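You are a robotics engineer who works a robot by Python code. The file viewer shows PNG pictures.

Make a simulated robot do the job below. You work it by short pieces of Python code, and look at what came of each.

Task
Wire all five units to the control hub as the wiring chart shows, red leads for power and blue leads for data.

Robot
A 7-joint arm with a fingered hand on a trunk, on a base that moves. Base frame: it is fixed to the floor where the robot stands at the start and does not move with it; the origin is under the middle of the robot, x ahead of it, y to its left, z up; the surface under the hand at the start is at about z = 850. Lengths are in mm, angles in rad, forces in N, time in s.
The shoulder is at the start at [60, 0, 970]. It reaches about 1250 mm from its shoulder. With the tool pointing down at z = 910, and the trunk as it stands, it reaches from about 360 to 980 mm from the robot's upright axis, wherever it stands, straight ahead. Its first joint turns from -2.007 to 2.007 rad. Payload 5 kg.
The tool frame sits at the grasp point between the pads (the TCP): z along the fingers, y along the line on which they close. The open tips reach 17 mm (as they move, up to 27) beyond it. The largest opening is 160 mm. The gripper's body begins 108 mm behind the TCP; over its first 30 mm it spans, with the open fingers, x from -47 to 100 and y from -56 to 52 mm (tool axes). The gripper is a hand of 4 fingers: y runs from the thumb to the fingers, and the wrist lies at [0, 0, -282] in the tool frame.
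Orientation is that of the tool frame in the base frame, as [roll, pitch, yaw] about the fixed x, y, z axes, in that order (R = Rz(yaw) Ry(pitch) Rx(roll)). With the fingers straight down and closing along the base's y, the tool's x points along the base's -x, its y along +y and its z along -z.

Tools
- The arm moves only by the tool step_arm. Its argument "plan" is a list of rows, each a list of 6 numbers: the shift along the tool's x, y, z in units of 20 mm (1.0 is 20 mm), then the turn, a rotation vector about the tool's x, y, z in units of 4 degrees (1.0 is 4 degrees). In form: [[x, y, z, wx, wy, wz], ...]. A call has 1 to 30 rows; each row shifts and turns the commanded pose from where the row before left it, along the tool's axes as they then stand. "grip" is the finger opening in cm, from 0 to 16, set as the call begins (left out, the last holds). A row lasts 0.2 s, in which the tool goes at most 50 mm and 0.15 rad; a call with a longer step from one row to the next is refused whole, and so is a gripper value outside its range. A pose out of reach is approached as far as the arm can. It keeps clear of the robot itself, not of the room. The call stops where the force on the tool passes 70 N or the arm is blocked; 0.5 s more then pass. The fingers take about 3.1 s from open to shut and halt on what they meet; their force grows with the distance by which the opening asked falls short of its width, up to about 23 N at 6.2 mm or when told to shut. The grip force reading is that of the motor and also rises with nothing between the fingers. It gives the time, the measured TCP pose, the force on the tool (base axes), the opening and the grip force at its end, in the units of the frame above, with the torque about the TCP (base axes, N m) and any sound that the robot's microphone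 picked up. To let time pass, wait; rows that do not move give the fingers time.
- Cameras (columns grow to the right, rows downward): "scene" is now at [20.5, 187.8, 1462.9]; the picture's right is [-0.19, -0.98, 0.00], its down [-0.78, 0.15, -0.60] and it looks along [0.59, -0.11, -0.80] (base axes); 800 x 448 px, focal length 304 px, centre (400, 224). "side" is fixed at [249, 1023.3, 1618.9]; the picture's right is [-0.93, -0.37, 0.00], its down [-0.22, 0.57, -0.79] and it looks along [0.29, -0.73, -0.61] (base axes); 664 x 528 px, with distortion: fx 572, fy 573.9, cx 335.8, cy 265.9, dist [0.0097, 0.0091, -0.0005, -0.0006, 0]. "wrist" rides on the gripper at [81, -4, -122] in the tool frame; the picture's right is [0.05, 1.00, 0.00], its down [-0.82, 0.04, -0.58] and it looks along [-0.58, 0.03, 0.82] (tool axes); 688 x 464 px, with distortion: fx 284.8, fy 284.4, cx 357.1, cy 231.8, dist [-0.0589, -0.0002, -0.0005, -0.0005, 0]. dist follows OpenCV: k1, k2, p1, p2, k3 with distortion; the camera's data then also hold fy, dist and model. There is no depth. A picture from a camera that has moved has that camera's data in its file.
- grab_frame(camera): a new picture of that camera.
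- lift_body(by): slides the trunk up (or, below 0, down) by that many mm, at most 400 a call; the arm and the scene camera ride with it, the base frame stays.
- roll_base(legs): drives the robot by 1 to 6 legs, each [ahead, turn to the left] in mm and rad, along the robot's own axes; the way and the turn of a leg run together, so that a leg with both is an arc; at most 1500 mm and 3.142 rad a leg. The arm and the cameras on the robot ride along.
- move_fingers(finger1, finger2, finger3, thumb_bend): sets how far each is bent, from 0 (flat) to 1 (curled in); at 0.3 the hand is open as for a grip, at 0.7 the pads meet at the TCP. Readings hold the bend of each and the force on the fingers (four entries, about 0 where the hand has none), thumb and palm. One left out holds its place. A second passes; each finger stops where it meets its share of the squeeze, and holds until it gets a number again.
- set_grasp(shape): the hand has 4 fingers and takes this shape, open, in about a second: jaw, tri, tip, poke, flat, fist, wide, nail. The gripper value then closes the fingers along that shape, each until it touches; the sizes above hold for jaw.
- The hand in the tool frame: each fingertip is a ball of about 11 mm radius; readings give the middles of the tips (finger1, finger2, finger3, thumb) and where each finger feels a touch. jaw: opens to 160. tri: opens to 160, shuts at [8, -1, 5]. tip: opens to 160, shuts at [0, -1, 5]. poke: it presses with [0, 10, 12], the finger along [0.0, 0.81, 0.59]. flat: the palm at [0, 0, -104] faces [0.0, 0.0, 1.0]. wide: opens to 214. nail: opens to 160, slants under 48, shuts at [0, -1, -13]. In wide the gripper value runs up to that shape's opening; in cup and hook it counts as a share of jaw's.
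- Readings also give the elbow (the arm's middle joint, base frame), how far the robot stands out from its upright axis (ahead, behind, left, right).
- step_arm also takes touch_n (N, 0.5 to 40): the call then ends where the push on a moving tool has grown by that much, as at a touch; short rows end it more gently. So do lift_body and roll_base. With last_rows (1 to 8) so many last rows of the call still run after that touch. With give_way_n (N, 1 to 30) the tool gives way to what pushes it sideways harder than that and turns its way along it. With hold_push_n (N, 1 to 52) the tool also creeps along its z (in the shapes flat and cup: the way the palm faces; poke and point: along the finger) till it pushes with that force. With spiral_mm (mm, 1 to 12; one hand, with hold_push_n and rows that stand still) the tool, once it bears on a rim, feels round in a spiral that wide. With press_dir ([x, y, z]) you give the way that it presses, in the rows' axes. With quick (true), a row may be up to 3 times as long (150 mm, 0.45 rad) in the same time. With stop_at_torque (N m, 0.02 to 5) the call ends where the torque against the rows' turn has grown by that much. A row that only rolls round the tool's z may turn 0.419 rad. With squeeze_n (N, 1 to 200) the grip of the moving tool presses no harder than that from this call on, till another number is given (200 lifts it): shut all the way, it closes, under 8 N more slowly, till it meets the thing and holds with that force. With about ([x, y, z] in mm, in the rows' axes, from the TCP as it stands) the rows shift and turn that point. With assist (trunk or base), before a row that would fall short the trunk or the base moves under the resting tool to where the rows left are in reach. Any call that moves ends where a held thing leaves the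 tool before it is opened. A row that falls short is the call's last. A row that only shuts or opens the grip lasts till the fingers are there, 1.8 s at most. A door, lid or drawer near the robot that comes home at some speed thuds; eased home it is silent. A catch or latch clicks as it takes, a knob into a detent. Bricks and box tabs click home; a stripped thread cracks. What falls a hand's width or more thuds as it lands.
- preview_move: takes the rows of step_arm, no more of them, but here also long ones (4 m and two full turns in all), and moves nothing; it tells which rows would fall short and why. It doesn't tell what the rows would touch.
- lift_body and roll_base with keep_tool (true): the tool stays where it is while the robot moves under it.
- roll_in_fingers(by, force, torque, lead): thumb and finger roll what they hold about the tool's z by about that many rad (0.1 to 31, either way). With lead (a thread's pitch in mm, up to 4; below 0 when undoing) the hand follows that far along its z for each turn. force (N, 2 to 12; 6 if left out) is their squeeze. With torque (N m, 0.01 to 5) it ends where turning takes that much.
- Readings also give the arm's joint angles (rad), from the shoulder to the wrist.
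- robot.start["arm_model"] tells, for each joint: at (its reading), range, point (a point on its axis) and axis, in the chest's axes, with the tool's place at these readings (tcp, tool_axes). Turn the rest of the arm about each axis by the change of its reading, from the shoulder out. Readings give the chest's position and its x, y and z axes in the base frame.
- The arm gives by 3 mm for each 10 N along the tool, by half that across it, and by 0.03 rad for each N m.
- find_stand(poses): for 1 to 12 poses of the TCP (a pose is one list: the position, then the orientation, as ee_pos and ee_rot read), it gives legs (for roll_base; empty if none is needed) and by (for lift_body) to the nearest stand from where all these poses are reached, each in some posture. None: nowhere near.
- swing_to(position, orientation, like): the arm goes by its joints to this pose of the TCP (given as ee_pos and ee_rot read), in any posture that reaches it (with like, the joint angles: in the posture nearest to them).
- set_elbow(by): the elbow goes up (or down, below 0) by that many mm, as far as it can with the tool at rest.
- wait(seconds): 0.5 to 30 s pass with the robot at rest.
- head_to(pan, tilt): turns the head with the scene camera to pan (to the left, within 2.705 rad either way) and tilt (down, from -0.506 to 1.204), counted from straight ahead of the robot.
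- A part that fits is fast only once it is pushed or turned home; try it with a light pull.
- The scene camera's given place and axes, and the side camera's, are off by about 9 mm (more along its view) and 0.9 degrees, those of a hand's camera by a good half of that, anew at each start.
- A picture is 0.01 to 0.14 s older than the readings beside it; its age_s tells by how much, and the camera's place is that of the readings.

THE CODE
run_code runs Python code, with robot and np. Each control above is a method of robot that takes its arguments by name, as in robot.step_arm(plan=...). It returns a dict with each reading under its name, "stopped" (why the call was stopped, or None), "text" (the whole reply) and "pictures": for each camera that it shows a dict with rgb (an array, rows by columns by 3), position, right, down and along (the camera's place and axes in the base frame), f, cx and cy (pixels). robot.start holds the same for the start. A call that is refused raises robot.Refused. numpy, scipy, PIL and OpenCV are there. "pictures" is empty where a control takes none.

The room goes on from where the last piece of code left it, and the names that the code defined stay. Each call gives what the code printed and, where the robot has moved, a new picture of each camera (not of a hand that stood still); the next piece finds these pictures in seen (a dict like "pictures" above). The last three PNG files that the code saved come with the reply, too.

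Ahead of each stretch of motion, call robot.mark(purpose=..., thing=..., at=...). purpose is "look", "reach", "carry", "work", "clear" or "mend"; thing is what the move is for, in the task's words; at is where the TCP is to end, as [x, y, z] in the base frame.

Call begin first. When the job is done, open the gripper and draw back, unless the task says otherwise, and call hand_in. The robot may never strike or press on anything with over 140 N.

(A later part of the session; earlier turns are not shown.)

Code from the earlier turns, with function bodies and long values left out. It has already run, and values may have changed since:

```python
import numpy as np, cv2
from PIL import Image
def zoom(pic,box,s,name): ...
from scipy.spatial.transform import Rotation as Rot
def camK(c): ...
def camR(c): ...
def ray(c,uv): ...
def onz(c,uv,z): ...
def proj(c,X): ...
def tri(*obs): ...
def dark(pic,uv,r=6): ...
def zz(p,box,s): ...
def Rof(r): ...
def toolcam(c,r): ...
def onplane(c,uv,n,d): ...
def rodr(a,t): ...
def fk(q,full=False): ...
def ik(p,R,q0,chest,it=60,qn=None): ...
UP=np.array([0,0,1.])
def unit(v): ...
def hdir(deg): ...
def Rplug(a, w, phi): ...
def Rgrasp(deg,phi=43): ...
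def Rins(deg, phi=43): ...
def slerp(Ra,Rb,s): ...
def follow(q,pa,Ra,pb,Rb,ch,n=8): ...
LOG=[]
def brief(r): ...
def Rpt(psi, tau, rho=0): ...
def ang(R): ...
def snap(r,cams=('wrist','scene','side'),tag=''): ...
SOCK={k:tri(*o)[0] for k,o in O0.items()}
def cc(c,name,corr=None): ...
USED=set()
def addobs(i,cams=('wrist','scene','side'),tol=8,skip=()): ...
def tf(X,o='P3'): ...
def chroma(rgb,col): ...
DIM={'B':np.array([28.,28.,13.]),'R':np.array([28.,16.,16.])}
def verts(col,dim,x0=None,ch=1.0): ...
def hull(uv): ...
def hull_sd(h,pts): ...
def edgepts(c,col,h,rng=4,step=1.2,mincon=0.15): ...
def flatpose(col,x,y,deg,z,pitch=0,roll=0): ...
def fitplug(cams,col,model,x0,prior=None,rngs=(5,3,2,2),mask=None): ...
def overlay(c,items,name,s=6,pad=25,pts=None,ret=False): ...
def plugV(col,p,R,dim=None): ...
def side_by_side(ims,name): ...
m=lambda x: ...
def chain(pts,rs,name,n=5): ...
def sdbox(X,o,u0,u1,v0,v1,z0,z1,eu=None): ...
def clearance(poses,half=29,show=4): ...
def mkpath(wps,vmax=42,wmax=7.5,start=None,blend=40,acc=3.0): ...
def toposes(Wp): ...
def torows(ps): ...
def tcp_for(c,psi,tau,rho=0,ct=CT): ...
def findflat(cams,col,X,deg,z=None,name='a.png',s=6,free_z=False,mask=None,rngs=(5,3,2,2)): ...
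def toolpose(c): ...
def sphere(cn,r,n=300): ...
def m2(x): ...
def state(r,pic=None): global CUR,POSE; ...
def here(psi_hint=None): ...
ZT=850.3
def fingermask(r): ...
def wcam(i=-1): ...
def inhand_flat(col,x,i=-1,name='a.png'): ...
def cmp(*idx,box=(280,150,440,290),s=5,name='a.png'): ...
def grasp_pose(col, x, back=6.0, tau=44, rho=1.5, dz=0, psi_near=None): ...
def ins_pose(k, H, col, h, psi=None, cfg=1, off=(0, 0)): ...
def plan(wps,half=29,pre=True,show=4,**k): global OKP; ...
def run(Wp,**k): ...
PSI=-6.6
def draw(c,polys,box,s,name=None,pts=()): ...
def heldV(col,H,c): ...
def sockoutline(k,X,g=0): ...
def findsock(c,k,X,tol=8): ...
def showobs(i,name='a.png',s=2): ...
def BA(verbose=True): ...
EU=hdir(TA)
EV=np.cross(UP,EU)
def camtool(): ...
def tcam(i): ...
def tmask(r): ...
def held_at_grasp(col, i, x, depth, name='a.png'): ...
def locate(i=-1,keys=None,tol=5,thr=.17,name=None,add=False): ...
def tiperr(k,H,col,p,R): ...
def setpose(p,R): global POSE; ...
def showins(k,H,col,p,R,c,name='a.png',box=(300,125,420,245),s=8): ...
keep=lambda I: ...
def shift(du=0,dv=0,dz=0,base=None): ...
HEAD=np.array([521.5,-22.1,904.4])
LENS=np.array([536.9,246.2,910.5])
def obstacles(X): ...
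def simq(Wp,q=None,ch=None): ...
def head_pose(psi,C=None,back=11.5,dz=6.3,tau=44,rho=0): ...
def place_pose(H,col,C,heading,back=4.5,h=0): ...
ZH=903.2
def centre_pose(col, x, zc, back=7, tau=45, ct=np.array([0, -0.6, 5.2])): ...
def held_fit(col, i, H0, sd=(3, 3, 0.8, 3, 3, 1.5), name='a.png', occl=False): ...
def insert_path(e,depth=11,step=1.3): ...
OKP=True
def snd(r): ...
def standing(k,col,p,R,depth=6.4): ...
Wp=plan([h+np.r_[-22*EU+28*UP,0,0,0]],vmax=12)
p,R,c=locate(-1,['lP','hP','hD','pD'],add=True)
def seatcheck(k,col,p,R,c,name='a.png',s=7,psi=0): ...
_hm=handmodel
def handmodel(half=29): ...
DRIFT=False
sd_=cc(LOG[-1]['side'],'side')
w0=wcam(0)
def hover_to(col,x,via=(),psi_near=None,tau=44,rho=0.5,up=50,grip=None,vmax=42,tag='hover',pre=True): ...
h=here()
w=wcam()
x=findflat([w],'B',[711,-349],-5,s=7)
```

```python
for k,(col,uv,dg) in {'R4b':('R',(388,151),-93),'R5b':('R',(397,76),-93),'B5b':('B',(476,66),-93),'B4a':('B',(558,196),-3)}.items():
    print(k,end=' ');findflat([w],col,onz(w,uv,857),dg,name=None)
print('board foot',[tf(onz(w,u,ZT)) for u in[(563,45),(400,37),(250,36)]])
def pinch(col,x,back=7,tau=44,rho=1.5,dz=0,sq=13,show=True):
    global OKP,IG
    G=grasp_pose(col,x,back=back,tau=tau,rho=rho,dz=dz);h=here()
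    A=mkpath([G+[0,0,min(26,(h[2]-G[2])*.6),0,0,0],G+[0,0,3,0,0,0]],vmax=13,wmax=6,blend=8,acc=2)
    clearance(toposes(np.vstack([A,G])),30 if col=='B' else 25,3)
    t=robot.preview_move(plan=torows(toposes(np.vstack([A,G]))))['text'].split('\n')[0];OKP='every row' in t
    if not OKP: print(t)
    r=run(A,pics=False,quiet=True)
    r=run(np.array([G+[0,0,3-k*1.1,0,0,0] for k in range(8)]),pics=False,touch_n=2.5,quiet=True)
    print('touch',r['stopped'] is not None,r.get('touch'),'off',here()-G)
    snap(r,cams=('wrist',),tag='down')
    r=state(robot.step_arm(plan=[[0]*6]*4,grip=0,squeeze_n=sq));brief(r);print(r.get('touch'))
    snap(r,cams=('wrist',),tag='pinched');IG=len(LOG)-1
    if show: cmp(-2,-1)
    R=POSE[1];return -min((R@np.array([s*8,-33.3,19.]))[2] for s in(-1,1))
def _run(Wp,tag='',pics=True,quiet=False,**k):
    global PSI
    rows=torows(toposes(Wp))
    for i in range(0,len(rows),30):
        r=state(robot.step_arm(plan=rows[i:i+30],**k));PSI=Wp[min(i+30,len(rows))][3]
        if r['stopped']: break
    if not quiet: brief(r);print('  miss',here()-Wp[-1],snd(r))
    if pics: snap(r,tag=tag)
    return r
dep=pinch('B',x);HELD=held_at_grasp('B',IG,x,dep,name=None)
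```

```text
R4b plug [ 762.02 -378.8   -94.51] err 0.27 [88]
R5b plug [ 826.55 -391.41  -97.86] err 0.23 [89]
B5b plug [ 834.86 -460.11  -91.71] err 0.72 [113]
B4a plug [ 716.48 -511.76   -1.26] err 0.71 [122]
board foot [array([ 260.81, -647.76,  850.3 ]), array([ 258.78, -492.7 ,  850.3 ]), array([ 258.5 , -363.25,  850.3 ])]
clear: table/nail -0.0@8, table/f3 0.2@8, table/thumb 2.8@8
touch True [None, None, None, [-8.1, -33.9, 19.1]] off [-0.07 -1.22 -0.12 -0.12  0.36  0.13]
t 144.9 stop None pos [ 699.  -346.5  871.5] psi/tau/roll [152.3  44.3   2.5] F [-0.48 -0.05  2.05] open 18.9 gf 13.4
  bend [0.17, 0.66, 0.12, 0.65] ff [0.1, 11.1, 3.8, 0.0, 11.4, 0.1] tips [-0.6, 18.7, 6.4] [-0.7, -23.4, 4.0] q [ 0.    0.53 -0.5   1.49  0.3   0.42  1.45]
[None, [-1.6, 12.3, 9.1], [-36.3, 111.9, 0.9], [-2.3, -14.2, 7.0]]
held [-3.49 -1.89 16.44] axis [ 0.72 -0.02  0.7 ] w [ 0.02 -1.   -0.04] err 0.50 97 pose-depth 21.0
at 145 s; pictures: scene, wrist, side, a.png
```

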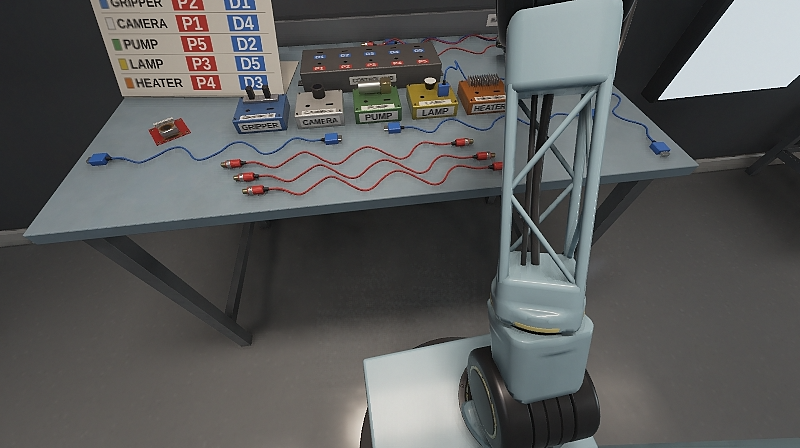

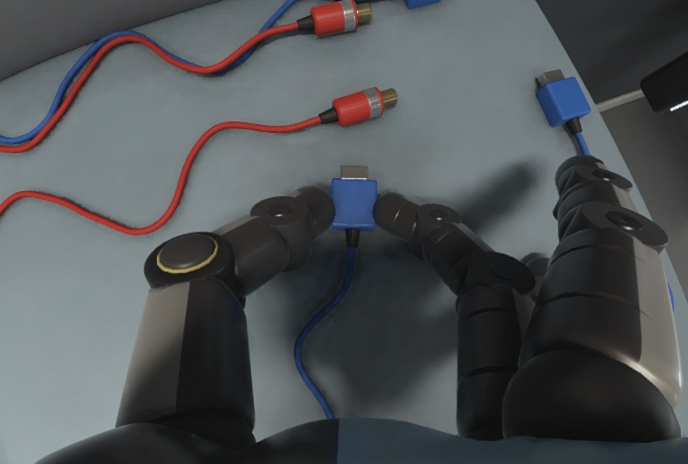

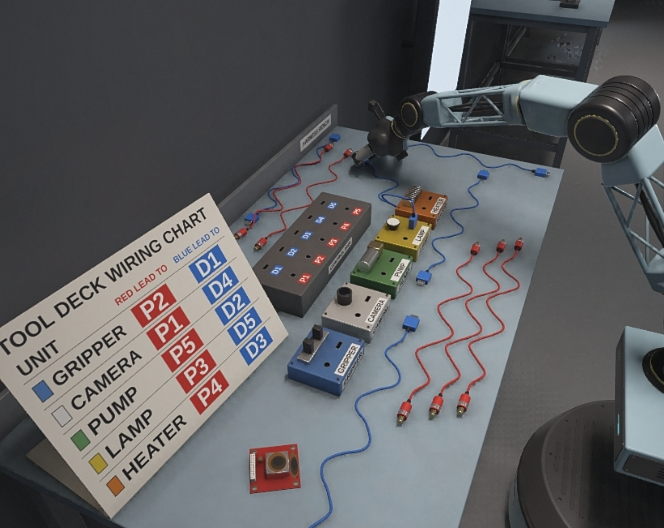

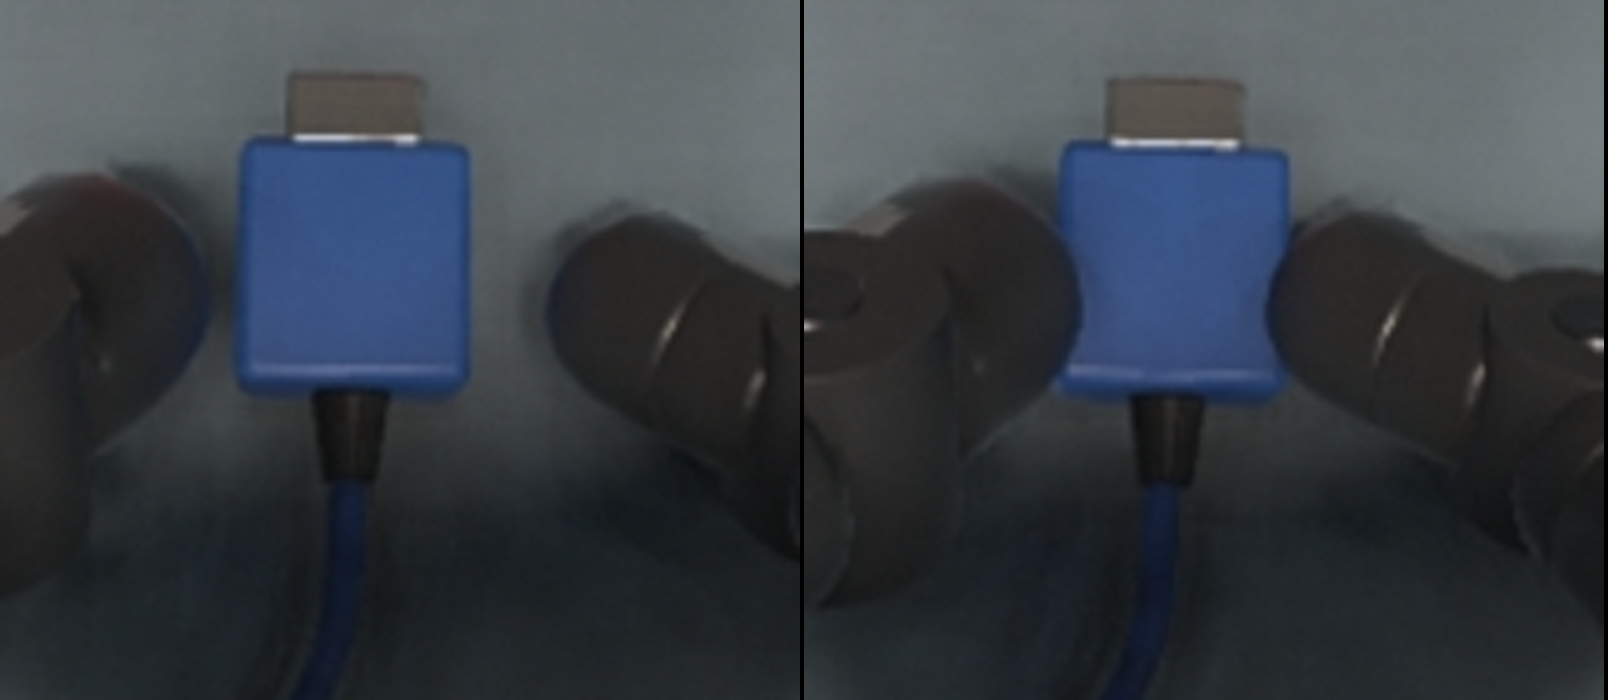

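```python
def to_head(col,heading,via=(),C=None,back=None,sq=8,vmax=30,keys=None):
    global PL,DRIFT
    C=HEAD if C is None else C;back=(4.5 if col=='B' else 5.5) if back is None else back
    h=here();psi0=h[3]
    PL=place_pose(HELD,col,C,heading,back)
    if via: PL[3]+=360*np.round((via[-1][3]-PL[3])/360)
    DRIFT=True;print('place',PL,end=' ');clearance(toposes([PL+[0,0,-8,0,0,0]]),24 if col=='B' else 20,4)
    Wp=plan([h+[0,0,30,0,0,0]]+list(via)+[PL+[0,0,40,0,0,0],PL+[0,0,7,0,0,0]],24,vmax=vmax,wmax=7,blend=30,acc=4);DRIFT=False
    robot.mark(purpose='carry',thing={'B':'blue lead','R':'red lead'}[col],at=PL[:3].round().tolist())
    r=run(Wp,tag='over head',squeeze_n=sq);print(r.get('touch'))
    return r
def look_head(col,heading,C=None,back=None,keys=None,name='a.png'):
    global PL,HELD
    C=HEAD if C is None else C;back=(4.5 if col=='B' else 5.5) if back is None else back
    p,R,c=locate(-1,keys,add=False);setpose(p,R)
    PL=place_pose(HELD,col,C,heading,back);print('to go',PL-here());t=np.linspace(0,6.283,40)
    draw(c,[(proj(c,C+15*np.c_[np.cos(t),np.sin(t),0*t]),(0,255,0))]+[(hull(proj(c,V)),(255,255,0)) for V in plugV(col,p+R@HELD[0],R@HELD[1])],(290,140,420,270),6,name)
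r=to_head('B',50,via=[np.array([640,-240,965,-180,44,2])])
look_head('B',50)
```

```text
place [ 513.69  -33.16  923.78 -131.07   44.23    2.41] clear: head/thumb 0.8@0, head/f2 3.6@0, plug lD/thumb 5.0@0, unit l/nail 9.1@0
clear: table/f3d -8.9@0, table/nail 1.3@0, table/f3 3.6@0, table/thumb 4.1@0
18 rows; every row is in reach
t 149.1 stop None pos [513.8 -32.9 930.4] psi/tau/roll [-131.2   45.     2.2] F [-0.5 -0.2  0.3] open 19.7 gf 3.7
  bend [0.19, 0.65, 0.2, 0.64] ff [0.0, 3.6, 0.0, 0.0, 3.3, 0.1] tips [0.4, 20.1, 7.1] [-0.6, -24.1, 3.4] q [ 0.39  0.13  0.07  1.87  0.88  0.97 -0.08]
  miss [-0.35  0.81 -0.94  0.02  0.68 -0.21] []
[None, [-3.3, 11.9, 9.7], None, [-2.8, -14.4, 6.3]]
locate [ 1.7   0.25 -1.53 -0.53 -0.17  1.02] {'D5': (np.float64(0.09), [-0.1, 0.0]), 'P4': (np.float64(0.07), [0.1, 0.0]), 'P5': (np.float64(0.07), [0.0, -0.0]), 'pP': (np.float64(0.04), [-0.0, 0.1]), 'pD': (np.float64(0.07), [-0.0, -0.1])}
to go [-0.42  0.51 -7.83  0.04 -0.66  0.23]
at 150 s; pictures: scene, wrist, side, a.png
```

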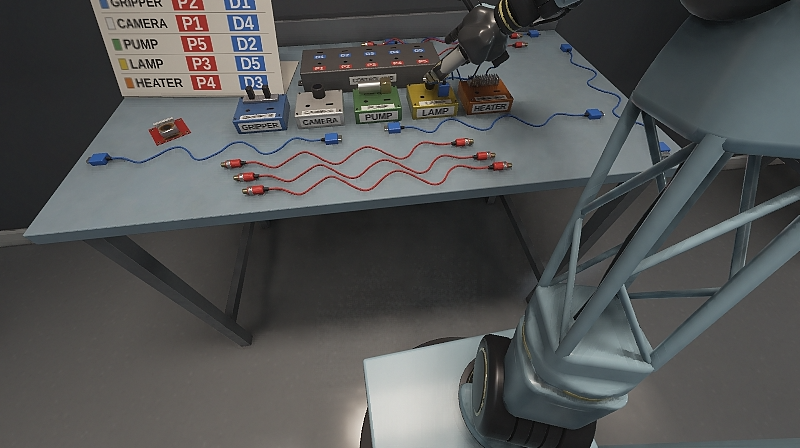

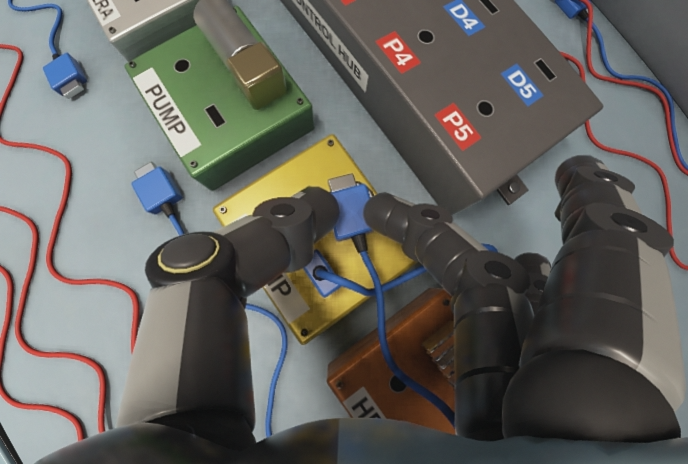

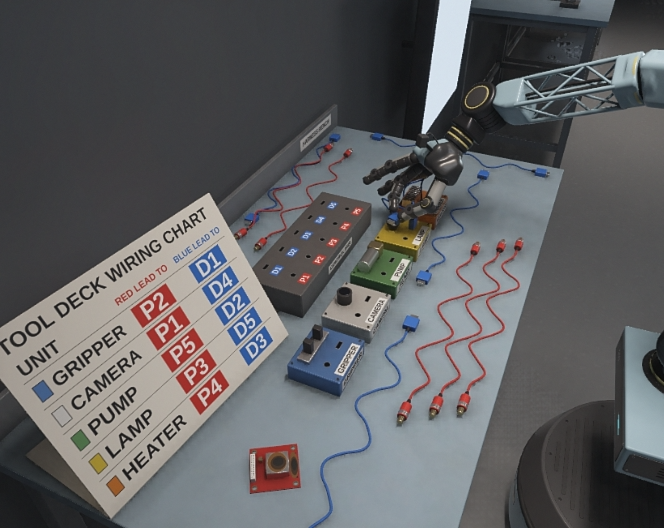

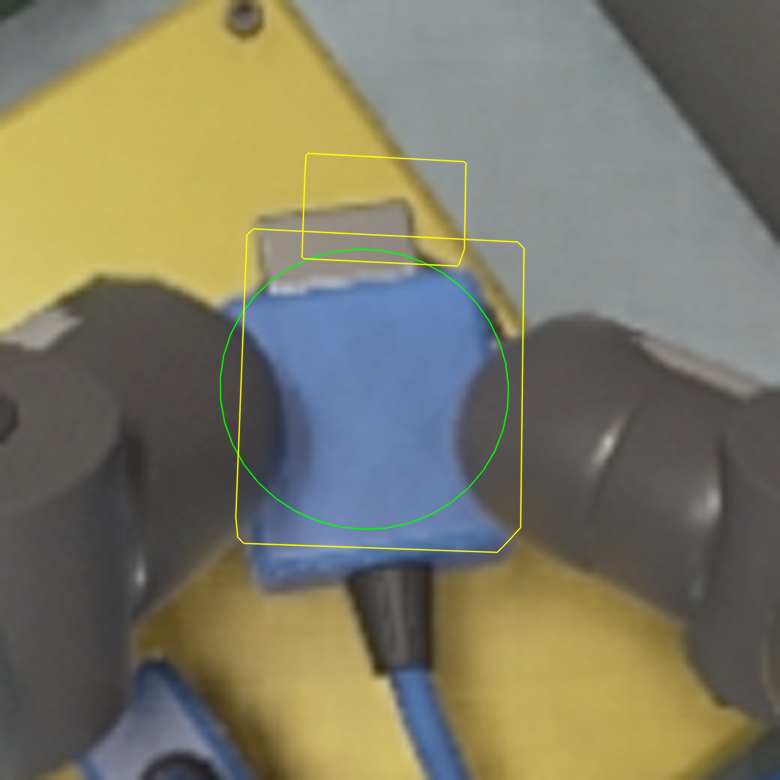

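```python
import inspect
g=robot.grab_frame(camera='wrist')
print(g['text'][:1500])
snap(g,tag='check')
cmp(-3,-2,-1,box=(280,130,440,290),s=4)
Image.fromarray(LOG[-1]['side']['rgb']).save('b.png')
Image.fromarray(LOG[-1]['scene']['rgb']).save('c.png')
for l in LOG[-6:]: print(l['tag'],l['r'].get('time_s'))
```

```text
taken
clear lD 132.9
hover 139.1
down 142.8
pinched 144.9
over head 149.1
check None
at 150 s; pictures: a.png, b.png, c.png
```

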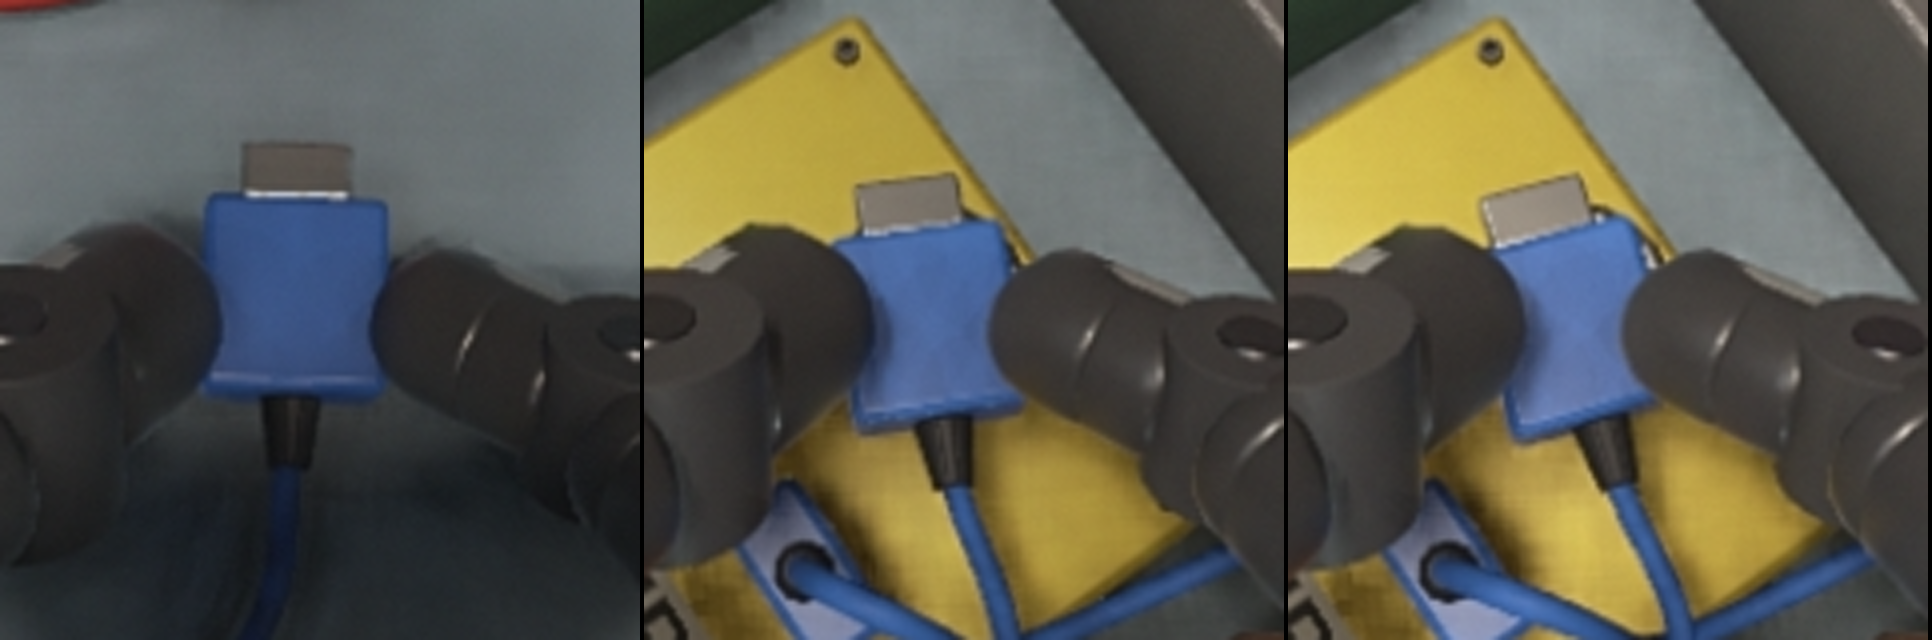

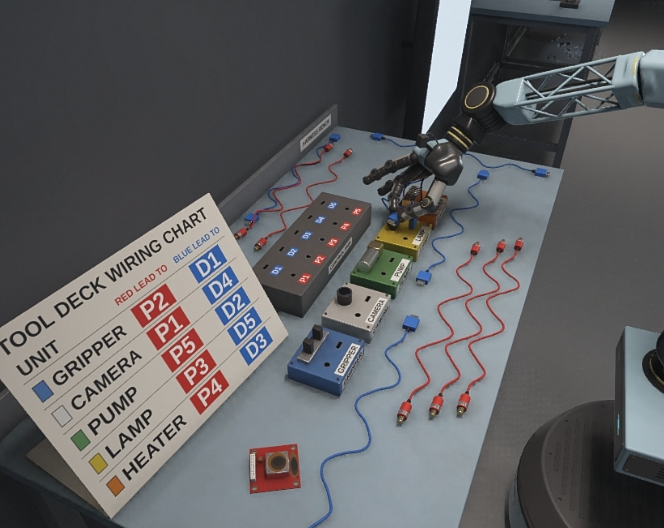

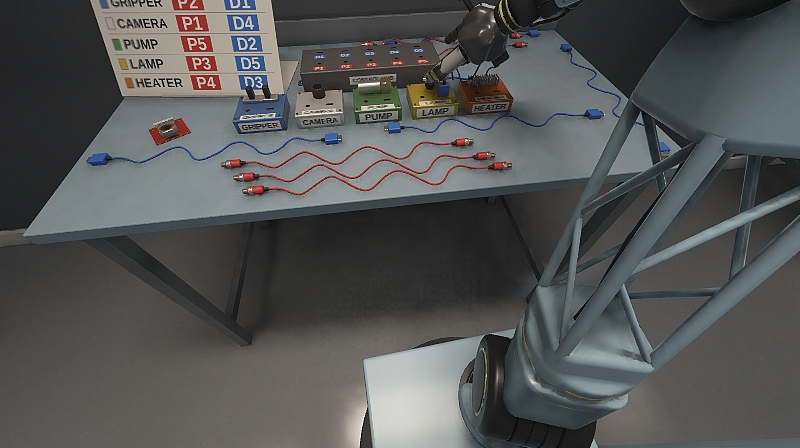

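```python
r=CUR
print(r['fingertips'],r['finger forces'],r['opening'])
p,R,c=locate(-1,None,add=False);setpose(p,R);print(here())
x=findflat([c],'B',HEAD[:2]-4.5*hdir(52)[:2],62,z=ZH+6.3,name='a.png',mask=None,rngs=(6,4,2,2))
m=lambda c,e:np.ones(len(e),bool)
print(proj(c,HEAD))
zoom(LOG[-1]['side'],(370,160,460,250),9,'b.png')
```

```text
[[30.1, 103.6, -0.1], [0.4, 20.1, 7.1], [-29.7, 103.6, 0.5], [-0.6, -24.1, 3.4]] [0.0, 3.6, 0.0, 0.0, 3.3, 0.1] 19.7
locate [ 1.69  0.23 -1.48 -0.55 -0.23  1.07] {'D5': (np.float64(0.09), [-0.1, 0.0]), 'P4': (np.float64(0.07), [0.1, 0.0]), 'P5': (np.float64(0.07), [0.0, -0.0]), 'pP': (np.float64(0.04), [-0.0, 0.1]), 'pD': (np.float64(0.07), [-0.0, -0.1])}
[ 514.11  -33.64  931.67 -131.12   44.89    2.18]
plug [517.28 -26.97  68.11] err 0.58 [101]
[350.4 204.1]
at 150 s; pictures: a.png, b.png
```

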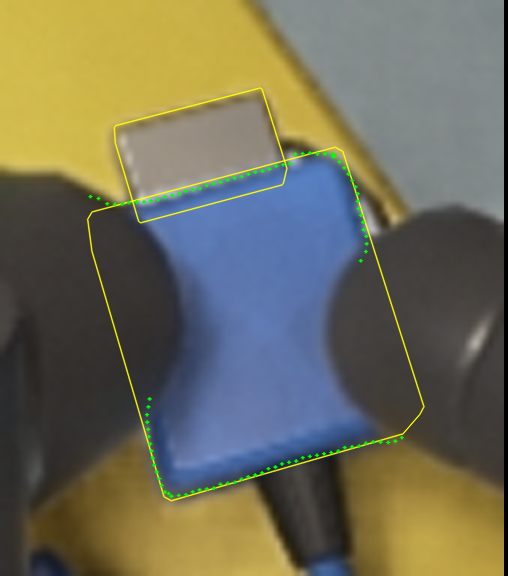

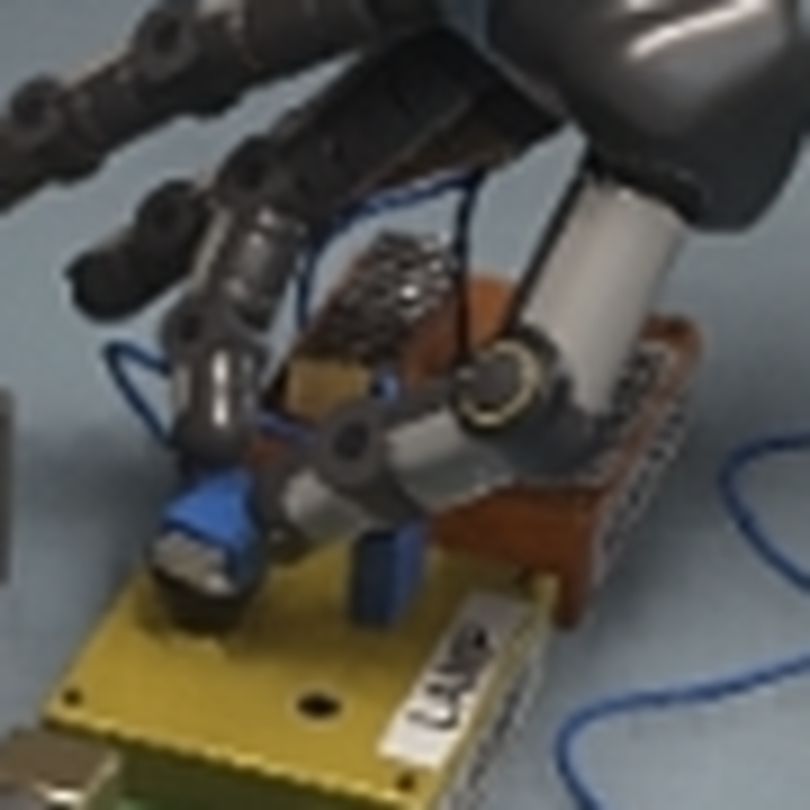

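```python
zoom(LOG[-1]['wrist'],(310,160,390,260),11,'a.png')
```

```text
at 150 s; pictures: a.png
```

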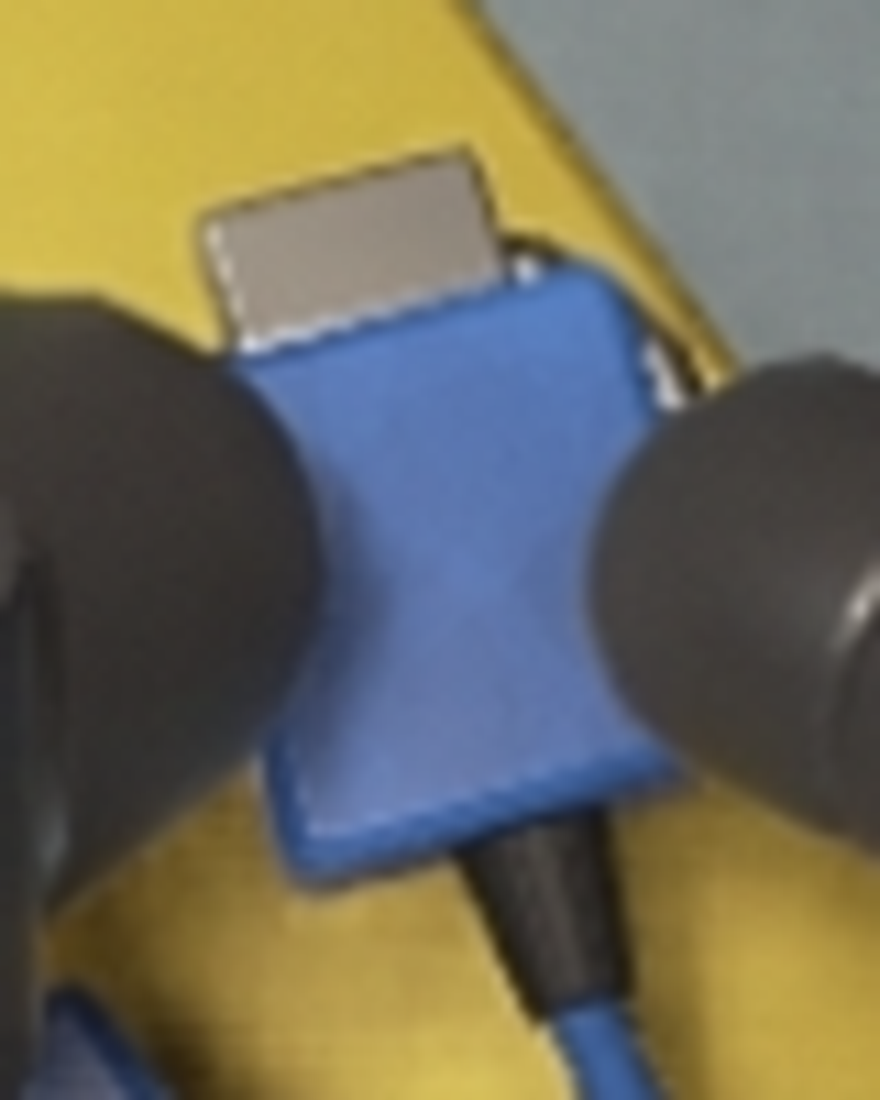

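```python
robot.mark(purpose='reach',thing='blue lead',at=[514,-33,916])
r=state(robot.step_arm(plan=[[0]*6]*2,grip=3.8));brief(r);print(snd(r))
snap(r,tag='opened on head')
p,R,c=locate(-1,None);setpose(p,R);print(here())
x=findflat([c],'B',x[:2],x[2],z=ZH+6.3,name='a.png',mask=fingermask(r),rngs=(6,4,2,2))
```

```text
t 150.7 stop None pos [513.7 -32.8 930.7] psi/tau/roll [-131.2   45.     2.2] F [ 0.14 -0.22  0.29] open 38.6 gf 0.0
  bend [0.03, 0.6, 0.01, 0.61] ff [0.0, 0.0, 0.1, 0.0, 0.0, 0.1] tips [-0.5, 30.5, 6.5] [0.2, -31.3, 3.5] q [ 0.39  0.13  0.07  1.87  0.88  0.97 -0.08]
[]
locate [ 2.49  0.26 -1.39 -0.23 -2.47 -0.48] {'D5': (np.float64(0.09), [0.1, 0.1]), 'P4': (np.float64(0.07), [0.0, 0.1]), 'P5': (np.float64(0.07), [-0.1, 0.1]), 'pP': (np.float64(0.04), [-0.0, 0.0]), 'pD': (np.float64(0.07), [-0.2, -0.2]), 'hP': (np.float64(0.02), [0.1, -0.0])}
[ 514.45  -33.89  931.42 -131.03   44.89    2.05]
plug [517.91 -24.44  73.47] err 1.10 [87]
at 151 s; pictures: scene, wrist, side, a.png
```

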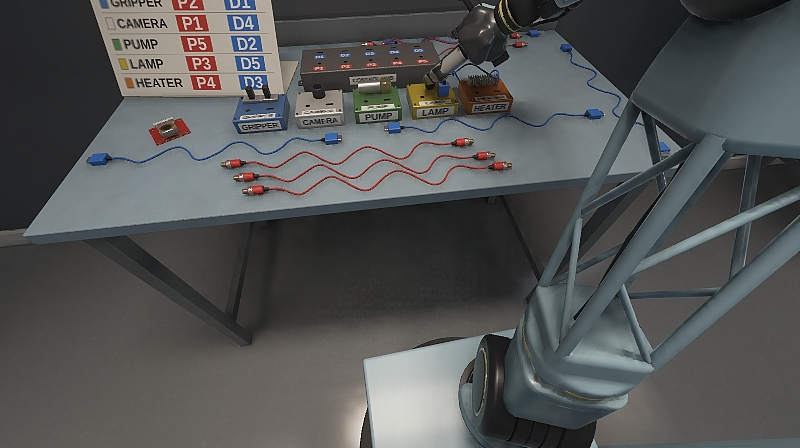

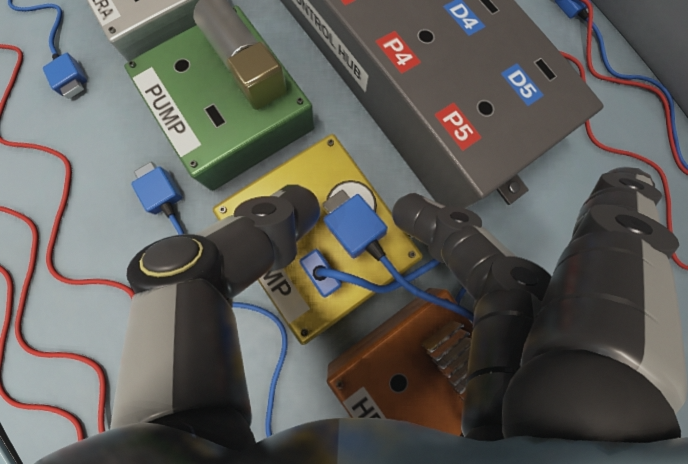

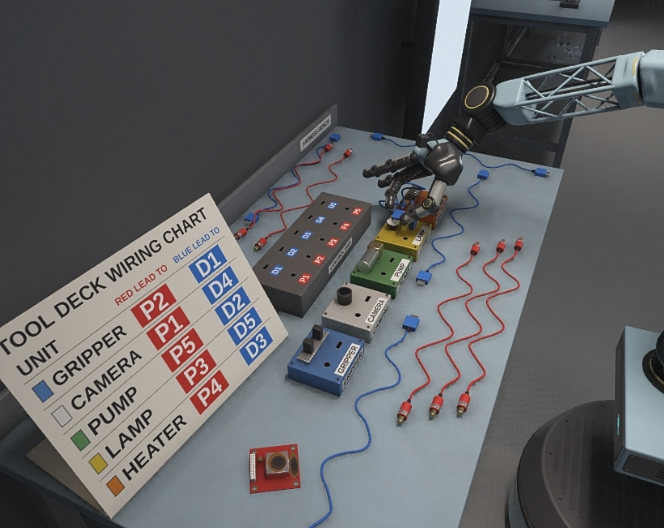

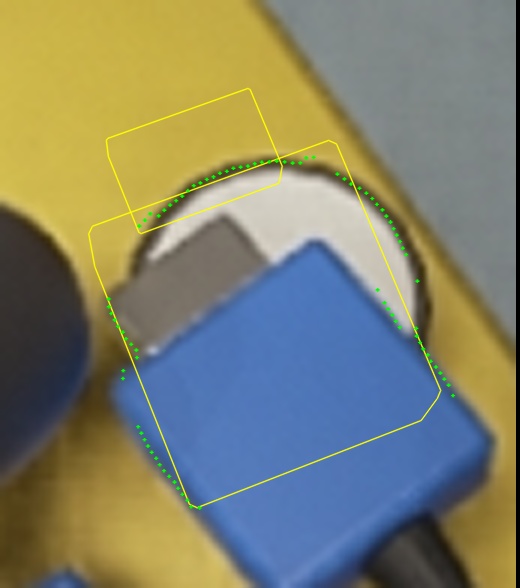

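```python
snap(CUR,tag='again')
cmp(-2,-1,box=(280,150,460,330),s=5)
zoom(LOG[-1]['side'],(370,170,450,250),10,'b.png')
zoom(LOG[-1]['scene'],(410,45,510,115),10,'c.png')
```

```text
at 151 s; pictures: a.png, b.png, c.png
```

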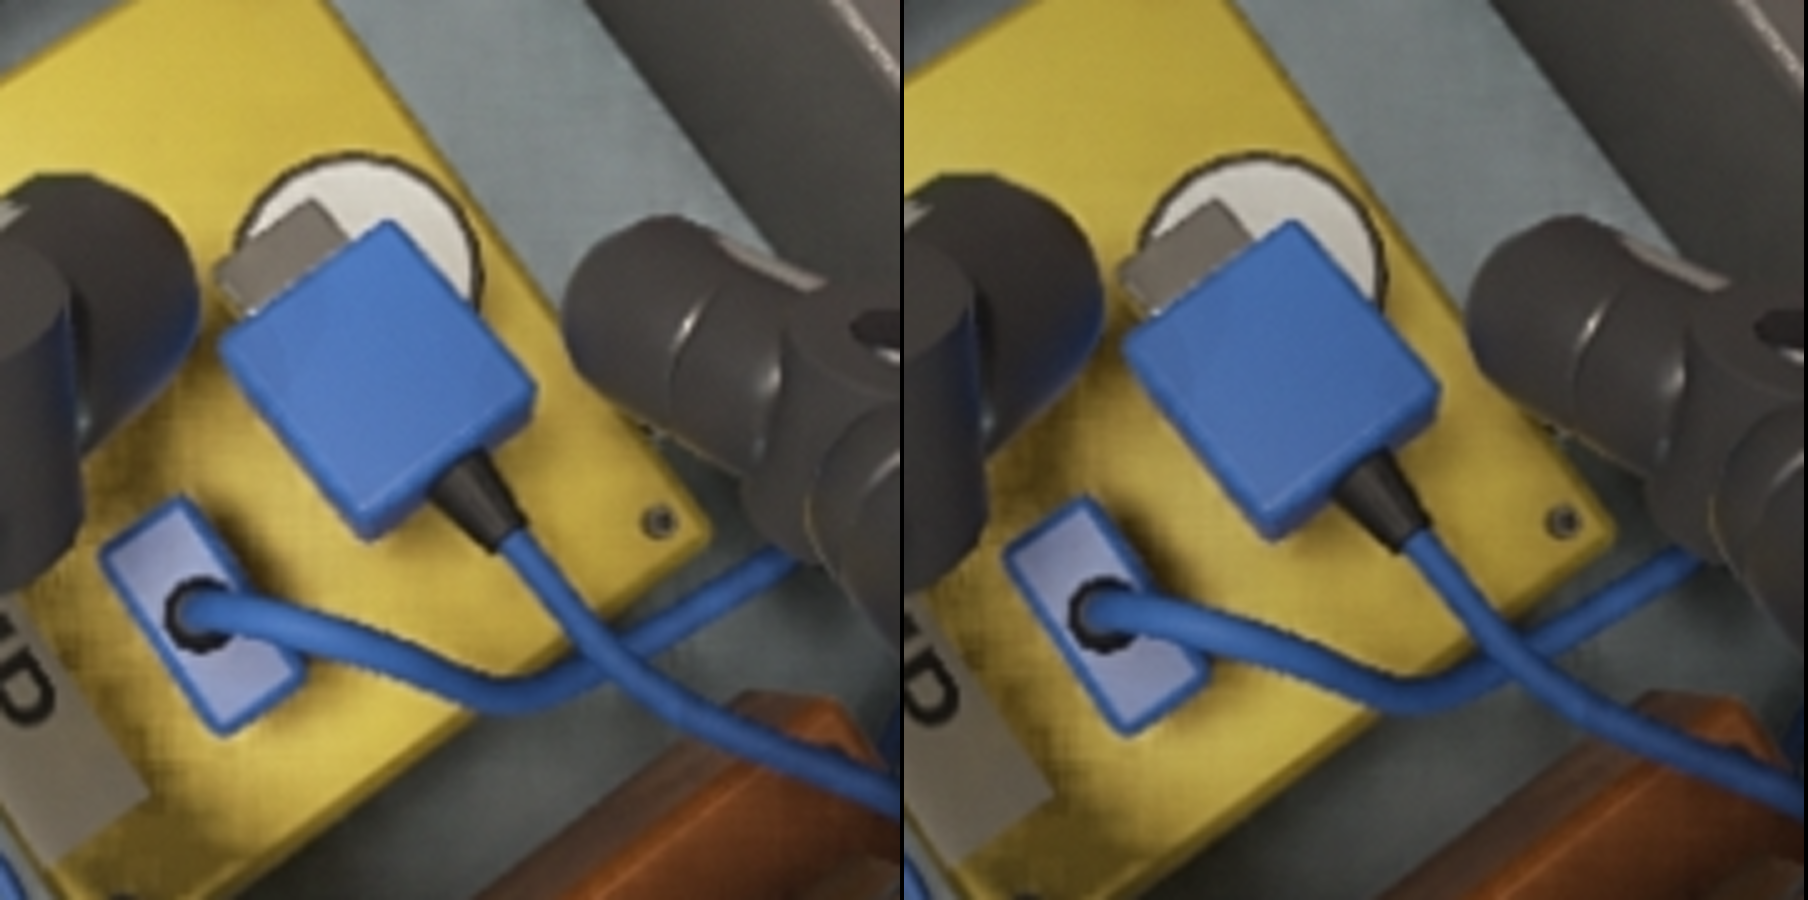

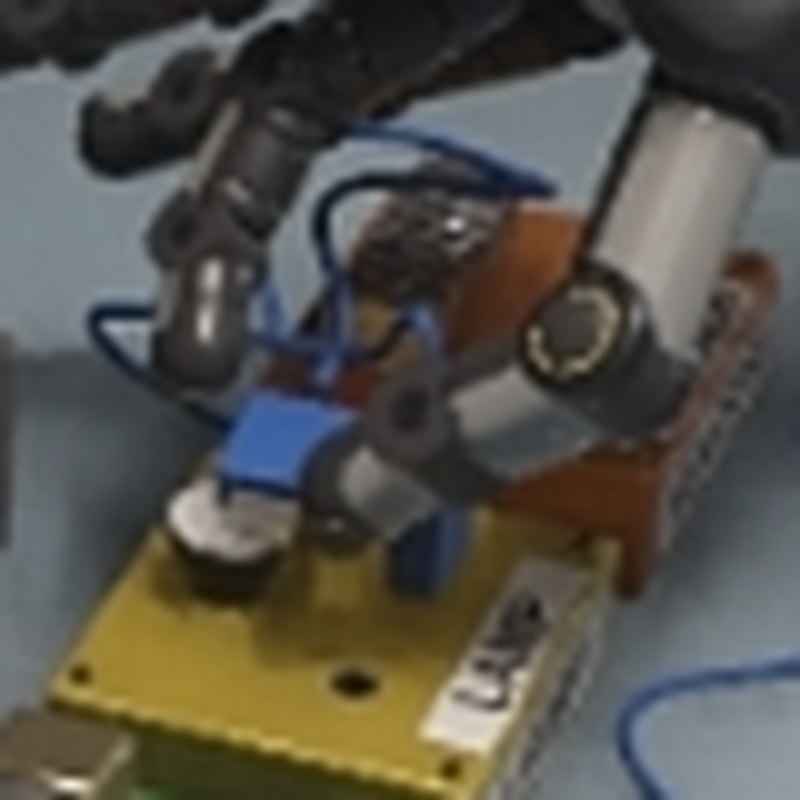

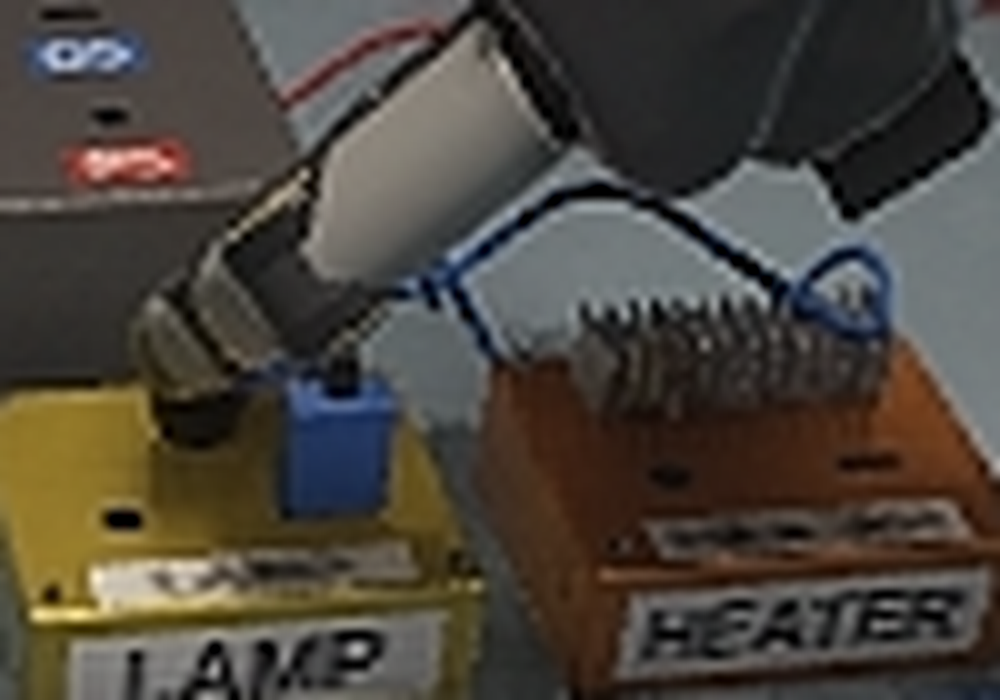

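```python
def scam(i,n): 
    c=cc(LOG[i][n],n);return c
def freepose(col,v):
    Rp=Rot.from_euler('ZYX',v[3:6],degrees=True).as_matrix()   # yaw, pitch(nose down +), roll
    return np.array(v[:3]),Rp,DIM[col]
def fit6(cams,col,v0,prior=(30,30,30,30,30,30),name='a.png',mask=None,s=6,rngs=(6,4,3,2,2)):
    v,E,e=fitplug(cams,col,lambda v:freepose(col,v),v0,prior=np.array(prior)*1.,mask=mask,rngs=rngs)
    print('plug6',v,'err %.2f'%e,[len(k) for k in E])
    if name: side_by_side([overlay(c,plugV(col,*freepose(col,v)),'',s if j==0 else 2*s,14,k,True) for j,(c,k) in enumerate(zip(cams,E))],name)
    return v
p,R,c=locate(-1,None);setpose(p,R)
cs=scam(-1,'side')
X=onz(c,(280+375/5,150+370/5),921);print(X,proj(cs,X), proj(cs,HEAD), (370+23,170+51.5))
v=fit6([c],'B',[X[0],X[1],X[2]-5,88,12,0])
```

```text
locate [ 2.49  0.24 -1.41 -0.32 -2.5  -0.43] {'D5': (np.float64(0.09), [0.1, 0.1]), 'P4': (np.float64(0.07), [-0.0, 0.1]), 'P5': (np.float64(0.07), [-0.0, 0.1]), 'pP': (np.float64(0.04), [0.0, 0.0]), 'pD': (np.float64(0.07), [-0.2, -0.2]), 'hP': (np.float64(0.02), [0.1, -0.0])}
[513.05 -35.83 921.  ] [398.52 213.02] [392.63 222.12] (393, 221.5)
plug6 [514.69 -35.22 908.49  89.04  13.96  -0.17] err 0.11 [156]
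at 151 s; pictures: a.png
```

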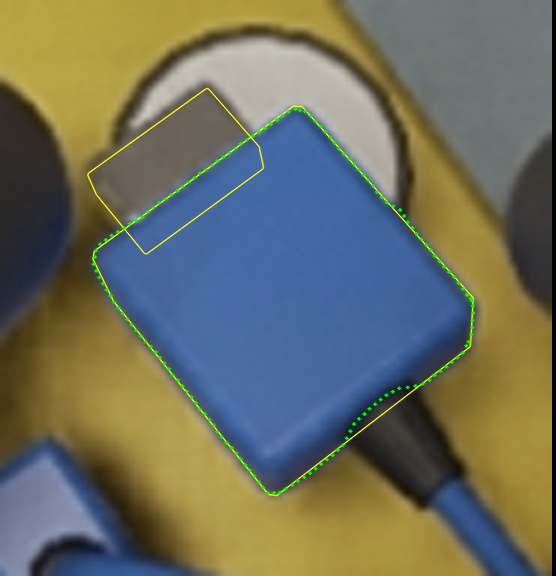

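```python
def restpose(col,v,zs):
    pp,Rp,d=freepose(col,[v[0],v[1],0,*v[2:5]])
    lo=min((V[:,2].min() for V in plugV(col,pp,Rp)));pp[2]=zs-lo;return pp,Rp,d
w,E,e=fitplug([c],'B',lambda v:restpose('B',v,ZH),[514,-35,89,10,0],prior=np.array([30,30,30,30,5.]))
P0=restpose('B',w,ZH);print(w,P0[0],e)
side_by_side([overlay(c,plugV('B',*P0),'',6,14,E[0],True),overlay(cs,plugV('B',*P0),'',14,14,None,True),overlay(cs,plugV('B',*freepose('B',v)),'',14,14,None,True)],'a.png')
```

```text
[514.21 -35.69  89.51   5.76  -2.49] [514.21 -35.69 911.33] 0.1640857532565816
at 151 s; pictures: a.png
```

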